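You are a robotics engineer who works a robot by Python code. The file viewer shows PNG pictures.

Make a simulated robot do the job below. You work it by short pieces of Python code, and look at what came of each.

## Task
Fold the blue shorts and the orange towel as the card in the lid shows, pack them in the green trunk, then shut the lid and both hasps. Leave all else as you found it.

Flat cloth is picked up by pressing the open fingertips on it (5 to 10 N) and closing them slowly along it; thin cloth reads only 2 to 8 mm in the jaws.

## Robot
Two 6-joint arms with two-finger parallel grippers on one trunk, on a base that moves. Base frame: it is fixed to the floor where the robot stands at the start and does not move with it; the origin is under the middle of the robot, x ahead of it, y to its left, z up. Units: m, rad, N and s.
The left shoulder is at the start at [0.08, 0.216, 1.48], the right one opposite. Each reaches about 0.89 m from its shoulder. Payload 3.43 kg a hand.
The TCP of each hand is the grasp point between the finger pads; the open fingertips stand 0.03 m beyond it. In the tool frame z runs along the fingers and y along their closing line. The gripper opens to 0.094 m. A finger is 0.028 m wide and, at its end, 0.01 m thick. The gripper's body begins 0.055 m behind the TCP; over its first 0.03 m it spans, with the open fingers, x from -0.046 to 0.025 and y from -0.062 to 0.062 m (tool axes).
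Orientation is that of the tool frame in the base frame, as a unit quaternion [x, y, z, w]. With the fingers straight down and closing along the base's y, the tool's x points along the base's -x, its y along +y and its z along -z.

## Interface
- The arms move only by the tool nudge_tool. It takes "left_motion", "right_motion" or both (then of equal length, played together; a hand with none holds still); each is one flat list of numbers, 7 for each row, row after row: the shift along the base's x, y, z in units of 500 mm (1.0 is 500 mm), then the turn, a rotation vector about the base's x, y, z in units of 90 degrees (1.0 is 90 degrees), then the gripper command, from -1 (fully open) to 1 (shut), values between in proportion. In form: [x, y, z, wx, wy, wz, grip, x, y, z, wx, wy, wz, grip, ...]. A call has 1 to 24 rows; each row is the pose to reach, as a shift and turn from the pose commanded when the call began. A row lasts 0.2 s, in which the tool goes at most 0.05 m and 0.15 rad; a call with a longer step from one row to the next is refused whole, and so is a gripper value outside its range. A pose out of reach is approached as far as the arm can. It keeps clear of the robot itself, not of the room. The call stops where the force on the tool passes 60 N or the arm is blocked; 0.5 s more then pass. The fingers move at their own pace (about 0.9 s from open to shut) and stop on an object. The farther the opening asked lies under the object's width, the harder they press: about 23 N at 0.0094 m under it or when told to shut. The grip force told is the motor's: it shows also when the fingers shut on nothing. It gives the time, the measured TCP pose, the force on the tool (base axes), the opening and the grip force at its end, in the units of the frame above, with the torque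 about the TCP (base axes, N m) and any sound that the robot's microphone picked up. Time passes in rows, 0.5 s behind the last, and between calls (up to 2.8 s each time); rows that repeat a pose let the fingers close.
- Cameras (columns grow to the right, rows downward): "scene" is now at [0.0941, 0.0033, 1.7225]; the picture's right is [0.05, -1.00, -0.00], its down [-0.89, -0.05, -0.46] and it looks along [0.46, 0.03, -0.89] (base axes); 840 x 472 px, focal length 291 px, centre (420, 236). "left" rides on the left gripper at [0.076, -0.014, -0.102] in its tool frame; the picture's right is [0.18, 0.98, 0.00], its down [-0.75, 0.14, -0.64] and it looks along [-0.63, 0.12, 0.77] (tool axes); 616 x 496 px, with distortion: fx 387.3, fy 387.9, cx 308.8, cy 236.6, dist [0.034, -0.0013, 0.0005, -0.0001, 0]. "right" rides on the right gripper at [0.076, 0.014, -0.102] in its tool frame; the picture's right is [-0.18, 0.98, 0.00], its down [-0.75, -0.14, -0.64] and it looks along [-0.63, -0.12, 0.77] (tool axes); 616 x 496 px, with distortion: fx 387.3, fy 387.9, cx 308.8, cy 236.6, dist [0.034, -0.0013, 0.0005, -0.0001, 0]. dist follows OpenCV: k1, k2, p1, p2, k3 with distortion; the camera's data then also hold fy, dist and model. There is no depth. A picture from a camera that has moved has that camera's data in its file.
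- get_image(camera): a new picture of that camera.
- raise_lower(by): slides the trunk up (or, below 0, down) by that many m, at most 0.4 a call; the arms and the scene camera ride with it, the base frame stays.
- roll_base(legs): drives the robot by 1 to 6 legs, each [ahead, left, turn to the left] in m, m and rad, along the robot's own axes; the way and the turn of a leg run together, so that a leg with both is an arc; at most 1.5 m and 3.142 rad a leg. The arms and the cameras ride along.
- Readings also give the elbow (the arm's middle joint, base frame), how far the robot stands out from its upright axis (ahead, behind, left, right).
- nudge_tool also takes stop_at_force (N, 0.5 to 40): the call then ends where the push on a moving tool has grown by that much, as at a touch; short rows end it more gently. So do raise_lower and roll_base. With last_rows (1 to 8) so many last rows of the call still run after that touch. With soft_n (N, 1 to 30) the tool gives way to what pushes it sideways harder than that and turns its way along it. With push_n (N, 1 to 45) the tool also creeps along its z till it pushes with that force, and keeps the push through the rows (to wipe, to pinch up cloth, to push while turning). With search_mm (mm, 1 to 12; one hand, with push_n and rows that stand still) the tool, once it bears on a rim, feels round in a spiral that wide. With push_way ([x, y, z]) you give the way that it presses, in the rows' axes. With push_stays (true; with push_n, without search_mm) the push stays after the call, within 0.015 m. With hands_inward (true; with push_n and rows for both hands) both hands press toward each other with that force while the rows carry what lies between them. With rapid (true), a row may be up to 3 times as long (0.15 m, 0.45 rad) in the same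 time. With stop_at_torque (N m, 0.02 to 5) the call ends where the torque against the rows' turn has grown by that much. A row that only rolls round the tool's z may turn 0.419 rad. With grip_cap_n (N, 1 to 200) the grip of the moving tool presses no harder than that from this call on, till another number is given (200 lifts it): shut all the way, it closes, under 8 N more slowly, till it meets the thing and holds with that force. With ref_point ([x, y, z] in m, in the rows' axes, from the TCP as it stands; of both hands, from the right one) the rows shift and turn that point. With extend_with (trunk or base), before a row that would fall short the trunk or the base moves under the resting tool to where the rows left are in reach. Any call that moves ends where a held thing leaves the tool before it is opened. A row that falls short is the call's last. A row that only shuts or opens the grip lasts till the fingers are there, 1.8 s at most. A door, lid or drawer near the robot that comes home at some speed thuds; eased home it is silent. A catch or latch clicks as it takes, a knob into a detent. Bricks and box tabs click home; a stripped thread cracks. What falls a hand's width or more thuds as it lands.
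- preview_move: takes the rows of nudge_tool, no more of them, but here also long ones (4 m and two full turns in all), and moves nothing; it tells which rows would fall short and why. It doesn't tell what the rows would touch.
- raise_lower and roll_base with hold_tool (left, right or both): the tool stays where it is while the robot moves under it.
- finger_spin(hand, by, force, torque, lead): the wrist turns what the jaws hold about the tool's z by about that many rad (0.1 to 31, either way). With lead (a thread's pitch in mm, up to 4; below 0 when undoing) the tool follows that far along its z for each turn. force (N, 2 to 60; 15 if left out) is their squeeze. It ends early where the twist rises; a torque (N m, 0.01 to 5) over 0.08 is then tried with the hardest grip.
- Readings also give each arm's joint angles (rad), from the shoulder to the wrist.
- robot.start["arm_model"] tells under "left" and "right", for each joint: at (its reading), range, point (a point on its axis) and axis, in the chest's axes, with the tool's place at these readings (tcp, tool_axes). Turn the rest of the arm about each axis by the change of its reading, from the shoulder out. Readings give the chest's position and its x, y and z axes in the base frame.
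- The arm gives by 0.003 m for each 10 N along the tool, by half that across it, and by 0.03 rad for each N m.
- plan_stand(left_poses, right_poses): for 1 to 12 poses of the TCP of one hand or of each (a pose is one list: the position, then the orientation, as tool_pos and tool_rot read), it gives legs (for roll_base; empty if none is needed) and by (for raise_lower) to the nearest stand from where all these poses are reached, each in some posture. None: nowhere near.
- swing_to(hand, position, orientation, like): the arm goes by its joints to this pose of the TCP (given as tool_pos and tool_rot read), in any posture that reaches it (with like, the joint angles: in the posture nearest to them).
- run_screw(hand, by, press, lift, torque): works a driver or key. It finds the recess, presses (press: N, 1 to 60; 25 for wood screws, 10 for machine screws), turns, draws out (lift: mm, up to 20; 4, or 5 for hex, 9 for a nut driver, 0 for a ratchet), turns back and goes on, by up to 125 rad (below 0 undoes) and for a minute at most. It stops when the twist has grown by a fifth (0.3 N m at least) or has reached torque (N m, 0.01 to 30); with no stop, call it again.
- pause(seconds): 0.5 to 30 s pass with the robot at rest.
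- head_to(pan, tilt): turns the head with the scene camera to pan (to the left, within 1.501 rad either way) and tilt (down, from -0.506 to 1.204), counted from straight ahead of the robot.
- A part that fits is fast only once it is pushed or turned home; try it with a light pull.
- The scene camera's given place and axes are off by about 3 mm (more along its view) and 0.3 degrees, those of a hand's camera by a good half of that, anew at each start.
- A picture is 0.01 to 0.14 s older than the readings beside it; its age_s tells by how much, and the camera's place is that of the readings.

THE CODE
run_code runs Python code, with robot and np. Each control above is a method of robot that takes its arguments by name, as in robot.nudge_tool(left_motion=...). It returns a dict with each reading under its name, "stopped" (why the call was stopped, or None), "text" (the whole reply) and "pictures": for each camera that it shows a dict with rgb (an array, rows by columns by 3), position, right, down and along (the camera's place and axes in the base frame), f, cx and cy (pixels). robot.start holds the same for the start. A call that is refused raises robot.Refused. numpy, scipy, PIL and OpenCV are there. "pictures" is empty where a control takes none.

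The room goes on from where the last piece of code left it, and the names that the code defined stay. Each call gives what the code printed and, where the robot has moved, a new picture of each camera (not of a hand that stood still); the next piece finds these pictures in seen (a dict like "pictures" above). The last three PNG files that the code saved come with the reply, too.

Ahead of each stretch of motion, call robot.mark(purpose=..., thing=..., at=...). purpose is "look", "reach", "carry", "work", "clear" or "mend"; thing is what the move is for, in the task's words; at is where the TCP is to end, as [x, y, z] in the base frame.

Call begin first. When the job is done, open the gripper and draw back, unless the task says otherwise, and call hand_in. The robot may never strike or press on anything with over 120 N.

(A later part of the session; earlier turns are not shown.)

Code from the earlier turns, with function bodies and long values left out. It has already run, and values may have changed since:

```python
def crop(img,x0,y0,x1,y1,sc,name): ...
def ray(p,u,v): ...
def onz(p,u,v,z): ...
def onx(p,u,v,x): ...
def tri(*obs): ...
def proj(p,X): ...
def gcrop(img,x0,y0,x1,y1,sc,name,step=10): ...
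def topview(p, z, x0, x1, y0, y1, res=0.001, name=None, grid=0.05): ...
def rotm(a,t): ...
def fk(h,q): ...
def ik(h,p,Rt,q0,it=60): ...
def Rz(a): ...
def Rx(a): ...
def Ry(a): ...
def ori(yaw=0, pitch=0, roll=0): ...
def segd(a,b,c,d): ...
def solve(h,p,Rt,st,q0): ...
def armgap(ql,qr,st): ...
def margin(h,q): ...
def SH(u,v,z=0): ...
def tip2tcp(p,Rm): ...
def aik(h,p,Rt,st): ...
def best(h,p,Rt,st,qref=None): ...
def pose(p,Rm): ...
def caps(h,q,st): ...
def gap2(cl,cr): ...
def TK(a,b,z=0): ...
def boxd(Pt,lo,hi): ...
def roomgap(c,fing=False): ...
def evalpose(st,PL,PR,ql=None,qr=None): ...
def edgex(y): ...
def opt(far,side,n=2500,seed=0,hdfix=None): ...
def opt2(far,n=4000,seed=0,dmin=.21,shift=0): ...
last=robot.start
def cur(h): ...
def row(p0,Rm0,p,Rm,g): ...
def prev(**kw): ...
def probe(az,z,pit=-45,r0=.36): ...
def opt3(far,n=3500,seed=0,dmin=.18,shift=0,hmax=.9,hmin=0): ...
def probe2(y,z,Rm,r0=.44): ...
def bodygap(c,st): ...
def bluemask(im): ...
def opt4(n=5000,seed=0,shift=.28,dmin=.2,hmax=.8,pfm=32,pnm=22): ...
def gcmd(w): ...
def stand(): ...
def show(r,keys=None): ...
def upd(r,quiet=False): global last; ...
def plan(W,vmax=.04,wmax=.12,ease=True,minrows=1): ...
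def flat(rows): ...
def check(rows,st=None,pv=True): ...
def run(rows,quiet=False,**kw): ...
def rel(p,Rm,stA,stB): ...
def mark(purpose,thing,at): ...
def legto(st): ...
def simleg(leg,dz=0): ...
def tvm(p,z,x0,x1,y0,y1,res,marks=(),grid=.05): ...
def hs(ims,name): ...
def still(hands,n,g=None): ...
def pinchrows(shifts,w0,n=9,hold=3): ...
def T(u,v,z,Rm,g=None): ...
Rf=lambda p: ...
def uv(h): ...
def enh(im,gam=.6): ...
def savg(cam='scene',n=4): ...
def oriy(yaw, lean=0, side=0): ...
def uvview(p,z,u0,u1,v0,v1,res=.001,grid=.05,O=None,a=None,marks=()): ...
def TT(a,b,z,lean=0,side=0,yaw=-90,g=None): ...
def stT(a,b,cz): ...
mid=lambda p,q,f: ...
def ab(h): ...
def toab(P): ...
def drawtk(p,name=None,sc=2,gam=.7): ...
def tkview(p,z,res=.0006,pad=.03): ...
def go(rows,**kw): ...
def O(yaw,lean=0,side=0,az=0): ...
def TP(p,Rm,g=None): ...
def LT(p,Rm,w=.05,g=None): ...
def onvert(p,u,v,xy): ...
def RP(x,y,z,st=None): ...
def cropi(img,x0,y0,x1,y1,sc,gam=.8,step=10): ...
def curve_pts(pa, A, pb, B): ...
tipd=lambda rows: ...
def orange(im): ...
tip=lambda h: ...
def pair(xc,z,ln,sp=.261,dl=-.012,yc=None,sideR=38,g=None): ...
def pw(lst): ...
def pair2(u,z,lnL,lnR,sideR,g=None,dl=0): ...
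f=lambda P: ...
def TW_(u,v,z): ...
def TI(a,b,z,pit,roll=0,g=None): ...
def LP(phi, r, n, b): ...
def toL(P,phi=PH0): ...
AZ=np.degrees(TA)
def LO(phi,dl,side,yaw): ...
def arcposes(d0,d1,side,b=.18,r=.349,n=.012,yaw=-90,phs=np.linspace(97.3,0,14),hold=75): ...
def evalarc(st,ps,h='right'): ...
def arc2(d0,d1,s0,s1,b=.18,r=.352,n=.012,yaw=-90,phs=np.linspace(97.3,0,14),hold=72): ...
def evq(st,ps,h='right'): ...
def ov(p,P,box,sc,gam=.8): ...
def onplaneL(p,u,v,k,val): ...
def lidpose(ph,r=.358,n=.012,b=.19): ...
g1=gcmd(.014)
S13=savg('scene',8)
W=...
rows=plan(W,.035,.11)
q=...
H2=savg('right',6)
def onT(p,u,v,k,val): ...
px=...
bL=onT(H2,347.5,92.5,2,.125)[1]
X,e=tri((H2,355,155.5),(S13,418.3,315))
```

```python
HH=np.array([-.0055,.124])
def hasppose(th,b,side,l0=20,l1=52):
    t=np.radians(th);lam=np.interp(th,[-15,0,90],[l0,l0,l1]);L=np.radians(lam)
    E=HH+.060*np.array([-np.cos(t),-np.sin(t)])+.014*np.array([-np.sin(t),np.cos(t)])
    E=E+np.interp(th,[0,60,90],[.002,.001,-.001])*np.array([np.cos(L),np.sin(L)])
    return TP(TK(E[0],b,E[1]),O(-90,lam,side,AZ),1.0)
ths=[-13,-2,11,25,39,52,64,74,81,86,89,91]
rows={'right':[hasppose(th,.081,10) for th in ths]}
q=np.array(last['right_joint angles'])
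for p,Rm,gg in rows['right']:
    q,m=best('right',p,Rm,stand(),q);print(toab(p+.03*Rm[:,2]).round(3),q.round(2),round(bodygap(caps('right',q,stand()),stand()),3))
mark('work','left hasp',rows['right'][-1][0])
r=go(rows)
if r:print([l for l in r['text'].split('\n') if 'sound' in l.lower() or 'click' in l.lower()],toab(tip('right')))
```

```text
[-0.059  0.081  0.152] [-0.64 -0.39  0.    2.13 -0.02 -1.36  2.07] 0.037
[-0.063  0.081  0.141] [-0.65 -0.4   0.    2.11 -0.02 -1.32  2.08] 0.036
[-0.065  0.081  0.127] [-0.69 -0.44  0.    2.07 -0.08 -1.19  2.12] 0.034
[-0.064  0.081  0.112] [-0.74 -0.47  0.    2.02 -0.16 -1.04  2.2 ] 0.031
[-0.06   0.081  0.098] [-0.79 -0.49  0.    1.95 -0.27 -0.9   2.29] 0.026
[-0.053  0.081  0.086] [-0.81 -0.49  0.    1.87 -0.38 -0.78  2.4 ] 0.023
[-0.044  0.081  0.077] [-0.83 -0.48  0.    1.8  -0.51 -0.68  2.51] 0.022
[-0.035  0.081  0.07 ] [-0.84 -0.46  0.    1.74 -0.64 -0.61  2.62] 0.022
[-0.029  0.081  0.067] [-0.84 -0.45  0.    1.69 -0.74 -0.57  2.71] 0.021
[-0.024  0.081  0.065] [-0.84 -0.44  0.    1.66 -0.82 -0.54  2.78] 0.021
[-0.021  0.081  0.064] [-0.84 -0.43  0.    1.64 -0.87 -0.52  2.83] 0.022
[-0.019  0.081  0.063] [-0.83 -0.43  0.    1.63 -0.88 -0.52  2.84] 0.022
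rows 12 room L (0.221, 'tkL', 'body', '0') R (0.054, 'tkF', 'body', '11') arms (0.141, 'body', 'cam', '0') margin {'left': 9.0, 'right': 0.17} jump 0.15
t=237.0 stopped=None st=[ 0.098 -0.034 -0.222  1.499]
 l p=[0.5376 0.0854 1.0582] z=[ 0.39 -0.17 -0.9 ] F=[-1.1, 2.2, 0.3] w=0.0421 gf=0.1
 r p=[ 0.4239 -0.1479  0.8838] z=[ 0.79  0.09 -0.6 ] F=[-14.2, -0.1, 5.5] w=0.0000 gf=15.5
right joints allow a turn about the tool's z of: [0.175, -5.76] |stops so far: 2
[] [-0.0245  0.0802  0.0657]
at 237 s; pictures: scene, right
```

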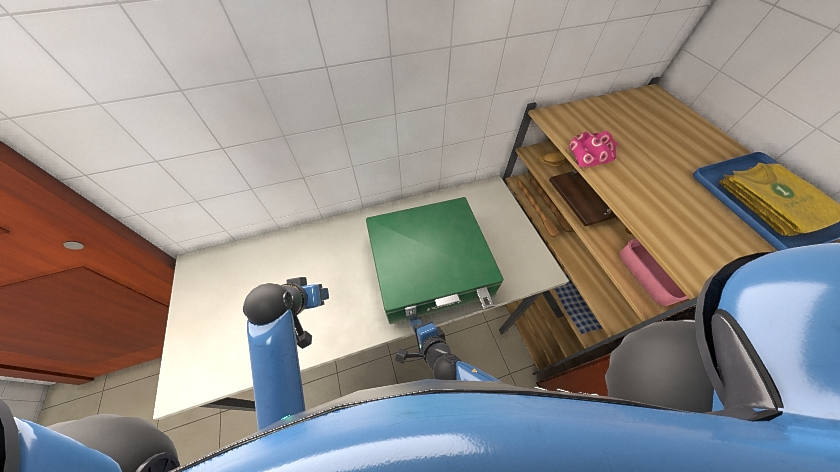

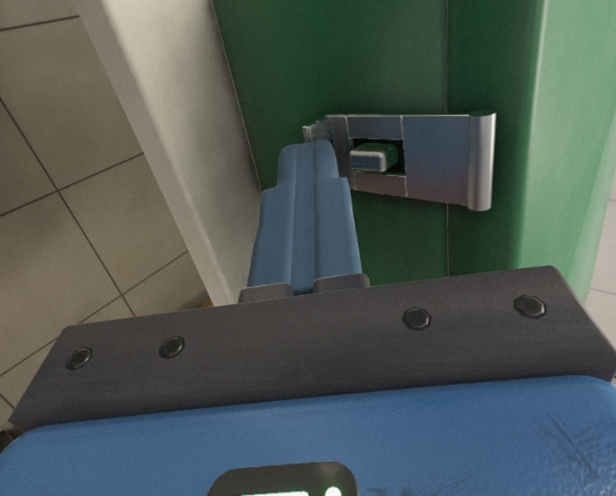

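```python
print([l for l in r['text'].split('\n') if not l.startswith(('left_','right_'))])
H3=savg('right',6)
def HP(th,rad,nn,b):
    t=np.radians(th);E=HH+rad*np.array([-np.cos(t),-np.sin(t)])+nn*np.array([-np.sin(t),np.cos(t)]);return TK(E[0],b,E[1])
P=[HP(90,rad,.001,b) for rad in(0,.026,.05,.061) for b in(.065,.097)]+[HP(90,.06,.014,.065)]+[TK(0,b,z) for b in(.05,.08,.12) for z in(0,.113)]
hs([ov(H3,P,(225,85,515,235),5,.6)],'a.png')
print(toab(H3['position']))
```

```text
['time: 237.0', "right joints allow a turn about the tool's z of: [0.175, -5.76]", 'trunk travel left (down, up): [-0.831, 0.009]', 'robot x, y, heading: [0.1024, -0.035, -0.22]', 'stands out: [0.42, 0.39, 0.38, 0.38]', 'chest position: [0.0979, -0.0339, 1.4993]', 'chest axes: [[0.9755, -0.2202, 0.0023], [0.2202, 0.9755, 0.0], [-0.0022, 0.0005, 1.0]]', 'head pan, tilt: [-0.15, 1.0]', 'stops so far: 2']
[-0.129   0.0293  0.1657]
at 237 s; pictures: a.png
```

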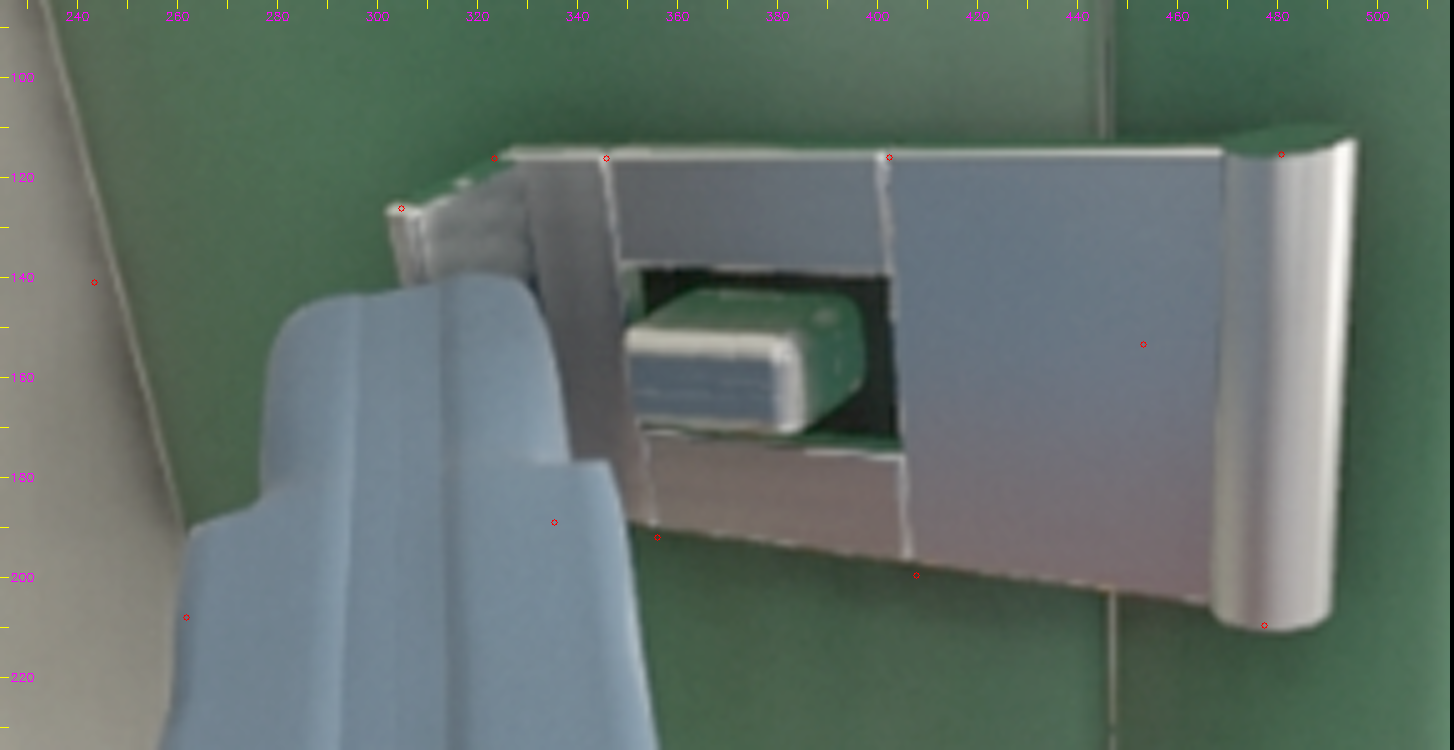

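```python
W={'right':[TP(TK(-.052,.10,.095),O(-90,45,9,AZ),1.0),TP(TK(-.062,.20,.152),O(-90,30,0,AZ),1.0),TP(TK(-.062,.301,.16),O(-90,20,-9,AZ),1.0)]}
rows=plan(W,.04,.12)
q=np.array(last['right_joint angles'])
for p,Rm,gg in rows['right']+[hasppose(th,.301,-9,20,48) for th in ths]:
    q,m=best('right',p,Rm,stand(),q);print(toab(p+.03*Rm[:,2]).round(3),q.round(2),round(bodygap(caps('right',q,stand()),stand()),3))
mark('reach','right hasp',W['right'][-1][0])
r=go(rows)
```

```text
[-0.038  0.087  0.078] [-0.85 -0.48  0.    1.74 -0.74 -0.59  2.71] 0.022
[-0.055  0.109  0.103] [-0.77 -0.55  0.    1.93 -0.48 -0.73  2.42] 0.03
[-0.059  0.14   0.127] [-0.62 -0.58  0.    2.07 -0.3  -0.87  2.17] 0.039
[-0.061  0.175  0.145] [-0.44 -0.59  0.    2.16 -0.17 -1.01  1.93] 0.049
[-0.062  0.215  0.154] [-0.25 -0.56  0.    2.21 -0.1  -1.16  1.73] 0.058
[-0.063  0.256  0.158] [-0.09 -0.52  0.    2.23 -0.08 -1.28  1.57] 0.063
[-0.062  0.287  0.16 ] [ 0.02 -0.48  0.    2.22 -0.09 -1.35  1.46] 0.06
[-0.062  0.301  0.16 ] [ 0.06 -0.46  0.    2.21 -0.1  -1.38  1.42] 0.054
[-0.059  0.301  0.152] [ 0.06 -0.45  0.    2.18 -0.1  -1.36  1.43] 0.055
[-0.063  0.301  0.141] [ 0.06 -0.47  0.    2.15 -0.1  -1.32  1.43] 0.054
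[-0.065  0.301  0.127] [ 0.08 -0.51  0.    2.12 -0.08 -1.18  1.42] 0.051
[-0.064  0.301  0.112] [ 0.1  -0.54  0.    2.06 -0.07 -1.02  1.42] 0.047
[-0.06   0.301  0.098] [ 0.11 -0.56  0.    2.   -0.04 -0.86  1.41] 0.045
[-0.053  0.301  0.086] [ 0.12 -0.56  0.    1.93 -0.02 -0.73  1.4 ] 0.043
[-0.044  0.301  0.077] [ 0.13 -0.55  0.    1.86  0.   -0.6   1.38] 0.043
[-0.035  0.301  0.07 ] [ 0.13 -0.53  0.    1.81  0.02 -0.51  1.37] 0.043
[-0.029  0.301  0.067] [ 0.13 -0.52  0.    1.77  0.04 -0.44  1.36] 0.043
[-0.024  0.301  0.065] [ 0.13 -0.51  0.    1.74  0.06 -0.4   1.35] 0.044
[-0.021  0.301  0.064] [ 0.13 -0.51  0.    1.72  0.07 -0.37  1.35] 0.044
[-0.019  0.301  0.063] [ 0.13 -0.5   0.    1.72  0.07 -0.37  1.35] 0.045
rows 8 room L (0.222, 'tkL', 'body', '0') R (0.075, 'tkF', 'body', '0') arms (0.204, 'cam', 'cam', '1') margin {'left': 9.0, 'right': 0.29} jump 0.28
t=239.0 stopped=None st=[ 0.102 -0.035 -0.222  1.499]
 l p=[0.5402 0.0847 1.0573] z=[ 0.39 -0.17 -0.9 ] F=[0.2, 0.4, 0.8] w=0.0421 gf=0.0
 r p=[ 0.3823 -0.3562  0.9857] z=[ 0.32 -0.19 -0.93] F=[-2.1, 0.4, -0.3] w=0.0000 gf=16.2
right joints allow a turn about the tool's z of: [1.571, -4.363] |stops so far: 2
at 239 s; pictures: scene, right
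```

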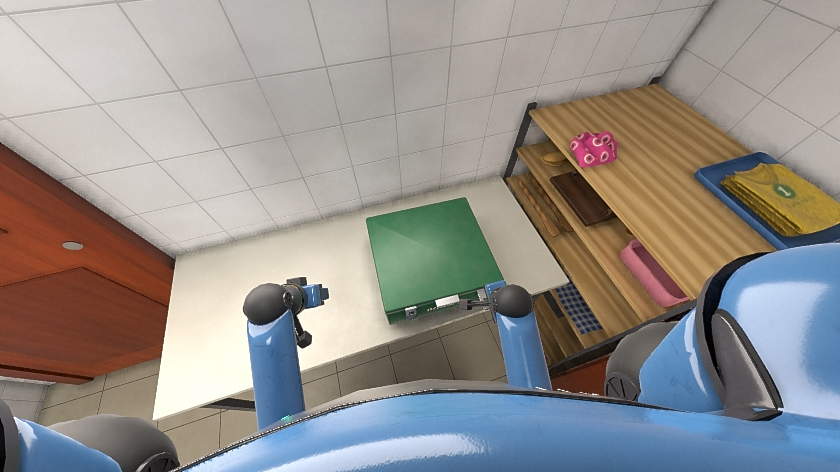

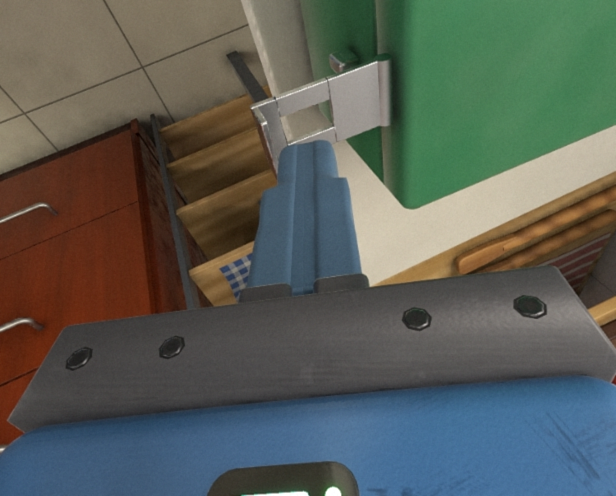

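```python
H4=savg('right',6)
P=[HP(0,rad,.001,b) for rad in(0,.026,.05,.061) for b in(.285,.317)]+[HP(0,.06,.014,.285)]
hs([ov(H4,P,(235,40,415,190),6,.9)],'a.png')
for u,v in[(384,60),(386,126),(328,79),(336,140),(275,99)]:print(onT(H4,u,v,2,.125).round(4))
```

```text
[-0.0055  0.2883  0.125 ]
[-0.0059  0.3211  0.125 ]
[-0.032   0.2872  0.125 ]
[-0.0327  0.3177  0.125 ]
[-0.0563  0.2871  0.125 ]
at 239 s; pictures: a.png
```

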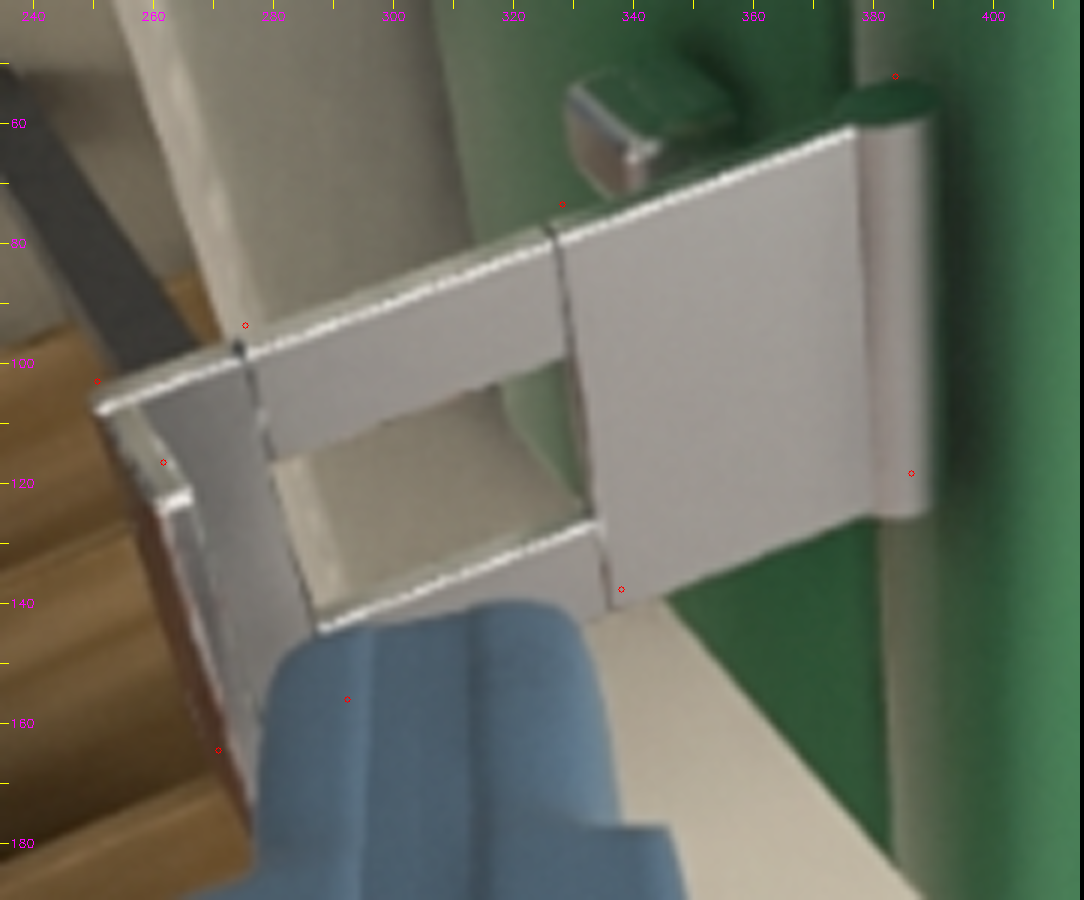

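```python
ths=[-9,3,16,30,44,57,68,77,83,87,89.5]
rows={'right':[hasppose(th,.303,-9,20,50) for th in ths]}
mark('work','right hasp',rows['right'][-1][0])
r=go(rows)
if r:print([l for l in r['text'].split('\n') if 'sound' in l.lower() or 'click' in l.lower()],toab(tip('right')))
H5=savg('right',6)
P=[HP(90,rad,.001,b) for rad in(0,.026,.05,.061) for b in(.287,.319)]+[HP(90,.06,.014,.287)]+[TK(0,b,z) for b in(.27,.3,.34) for z in(0,.113)]
hs([ov(H5,P,(225,50,525,230),5,.6)],'a.png')
```

```text
rows 11 room L (0.221, 'tkL', 'body', '0') R (0.057, 'tkF', 'body', '10') arms (0.299, 'body', 'cam', '0') margin {'left': 9.0, 'right': 0.39} jump 0.17
t=241.5 stopped=None st=[ 0.098 -0.035 -0.223  1.499]
 l p=[0.5381 0.0846 1.058 ] z=[ 0.39 -0.17 -0.9 ] F=[0.2, 0.6, 0.6] w=0.0421 gf=0.0
 r p=[ 0.4016 -0.3595  0.8845] z=[ 0.74 -0.24 -0.63] F=[-12.7, -3.0, 7.8] w=0.0000 gf=16.4
right joints allow a turn about the tool's z of: [1.745, -4.363] |stops so far: 2
[] [-0.0247  0.3032  0.0656]
at 241 s; pictures: scene, right, a.png
```

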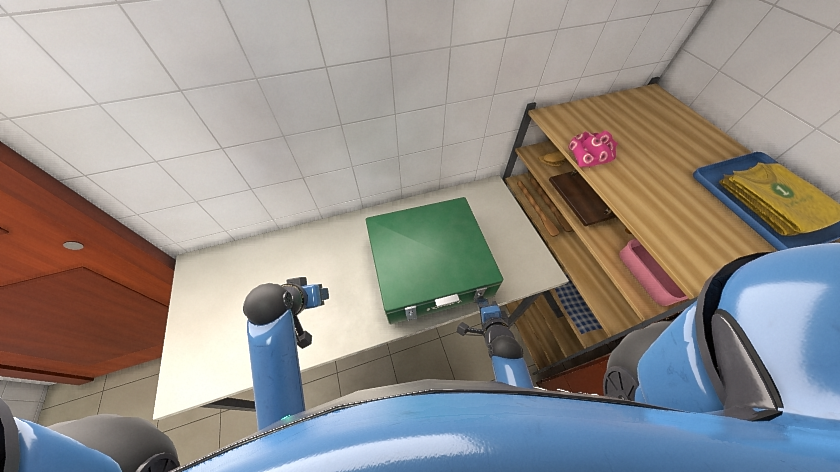

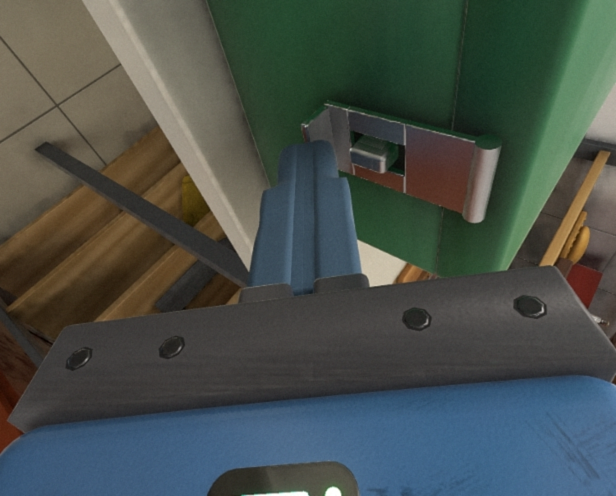

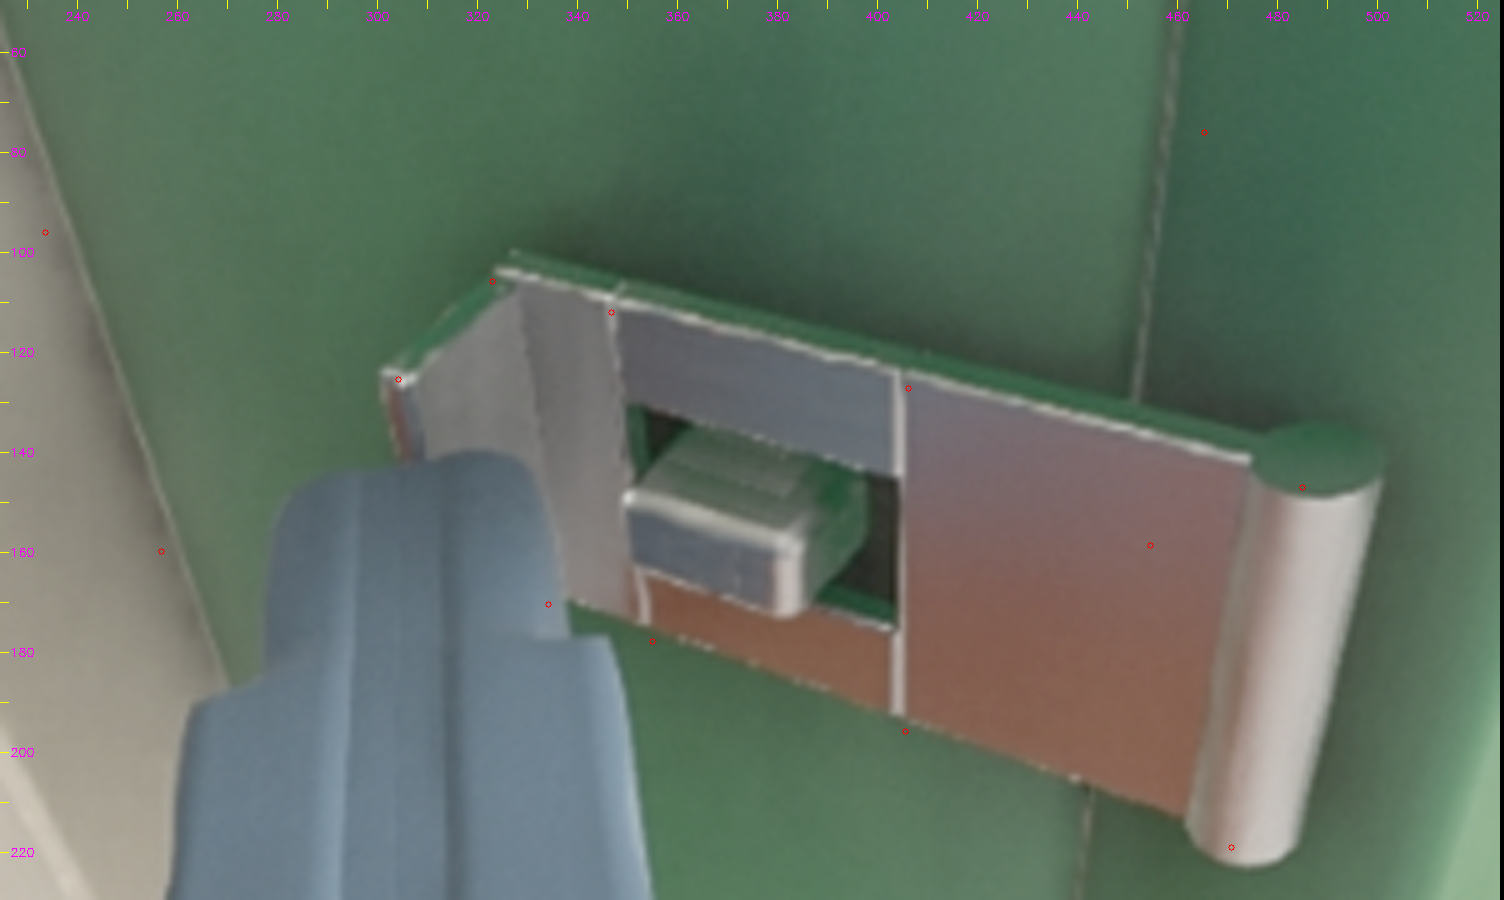

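```python
pl,Rl=cur('left')
W={'right':[TP(TK(-.055,.305,.10),O(-90,43,-9,AZ),.8),TP(TK(-.075,.33,.24),O(-90,26,-9,AZ),-1.0)],'left':[(pl,Rl,-.3),(pl,Rl,-1.0)]}
rows=plan(W,.035,.12)
rows={h:v+[v[-1]] for h,v in rows.items()}
mark('clear','green trunk',W['right'][-1][0])
r=go(rows)
S14=savg('scene',8);H6=savg('right',6)
hs([cropi(S14['rgb'],350,185,530,345,6,.8)],'a.png')
P=[HP(90,rad,.001,b) for rad in(0,.026,.05,.061) for b in(.287,.319)]+[HP(90,.06,.014,.287)]
uv=proj(H6,P);print(uv.round(0))
x0,y0=np.maximum(uv.min(0)-40,0).astype(int);x1,y1=(uv.max(0)+40).astype(int)
if y1>y0+10:hs([ov(H6,P,(x0,y0,x1,y1),6,.6)],'b.png')
```

```text
rows 8 room L (0.222, 'tkL', 'body', '0') R (0.077, 'tkF', 'body', '0') arms (0.286, 'upper', 'upper', '6') margin {'left': 0.27, 'right': 0.11} jump 0.21
t=243.3 stopped=None st=[ 0.102 -0.035 -0.222  1.499]
 l p=[0.5403 0.0847 1.0572] z=[ 0.39 -0.17 -0.9 ] F=[-0.8, 1.4, 0.0] w=0.0917 gf=0.0
 r p=[ 0.3627 -0.3827  1.0646] z=[ 0.41 -0.2  -0.89] F=[-1.2, -1.1, -1.6] w=0.0940 gf=0.1
left joints allow a turn about the tool's z of: [2.967, -2.967] |right joints allow a turn about the tool's z of: [1.745, -4.189] |stops so far: 2
[[303. -58.]
 [314.  10.]
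 [283. -64.]
 [295.  -0.]
 [267. -69.]
 [279.  -8.]
 [260. -71.]
 [273. -12.]
 [241. -64.]]
at 243 s; pictures: scene, right, left, a.png, b.png
```

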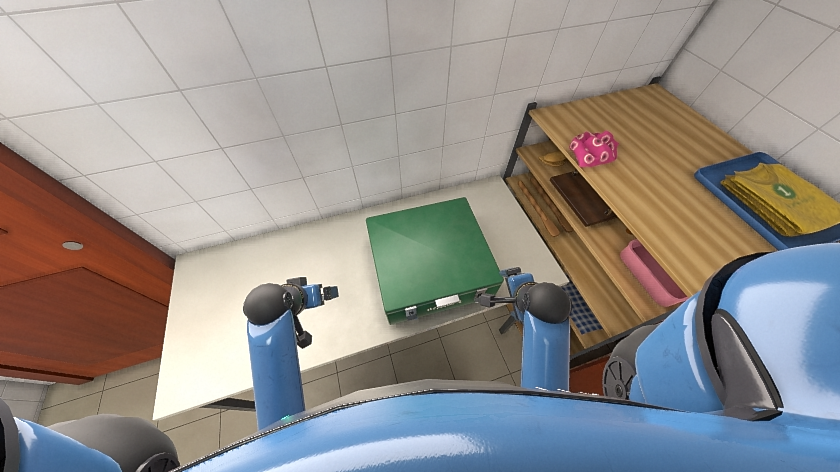

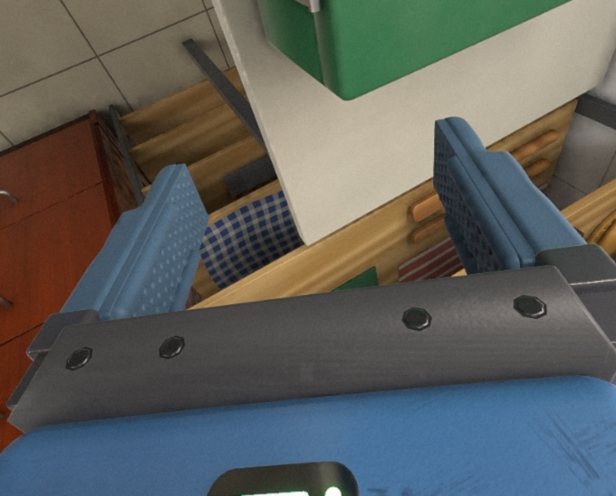

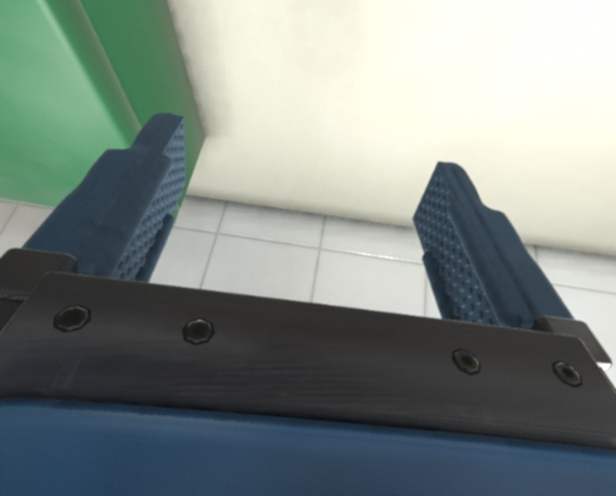

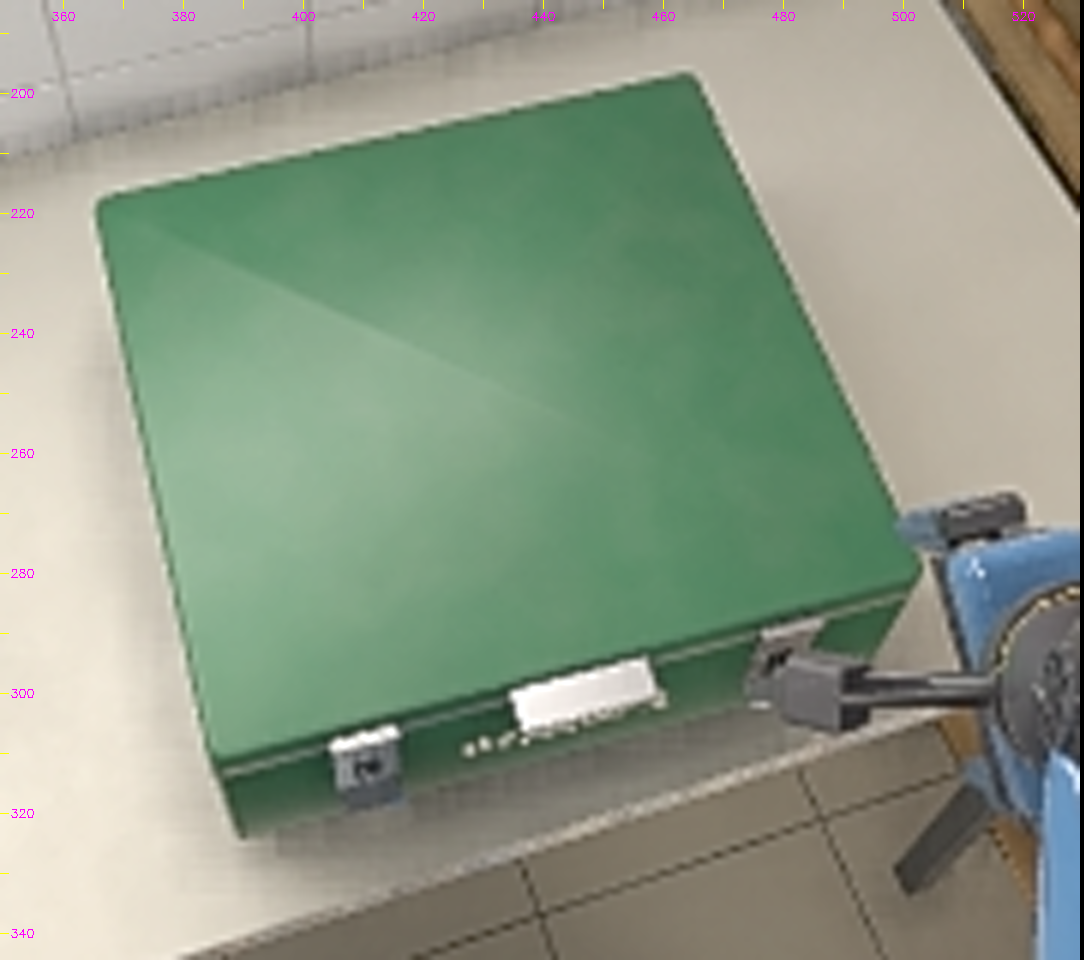

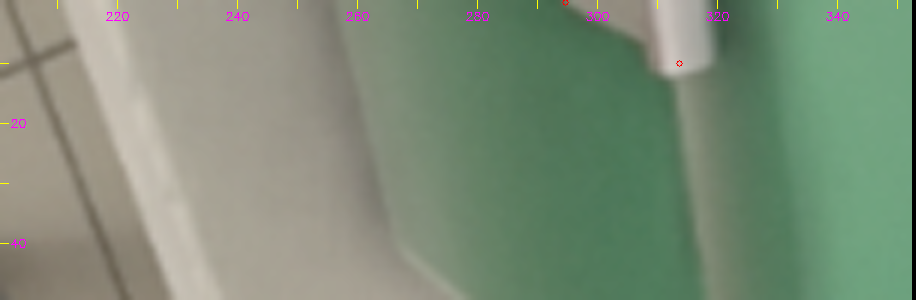

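Request:
hand_in()

```text
Handed in.
```

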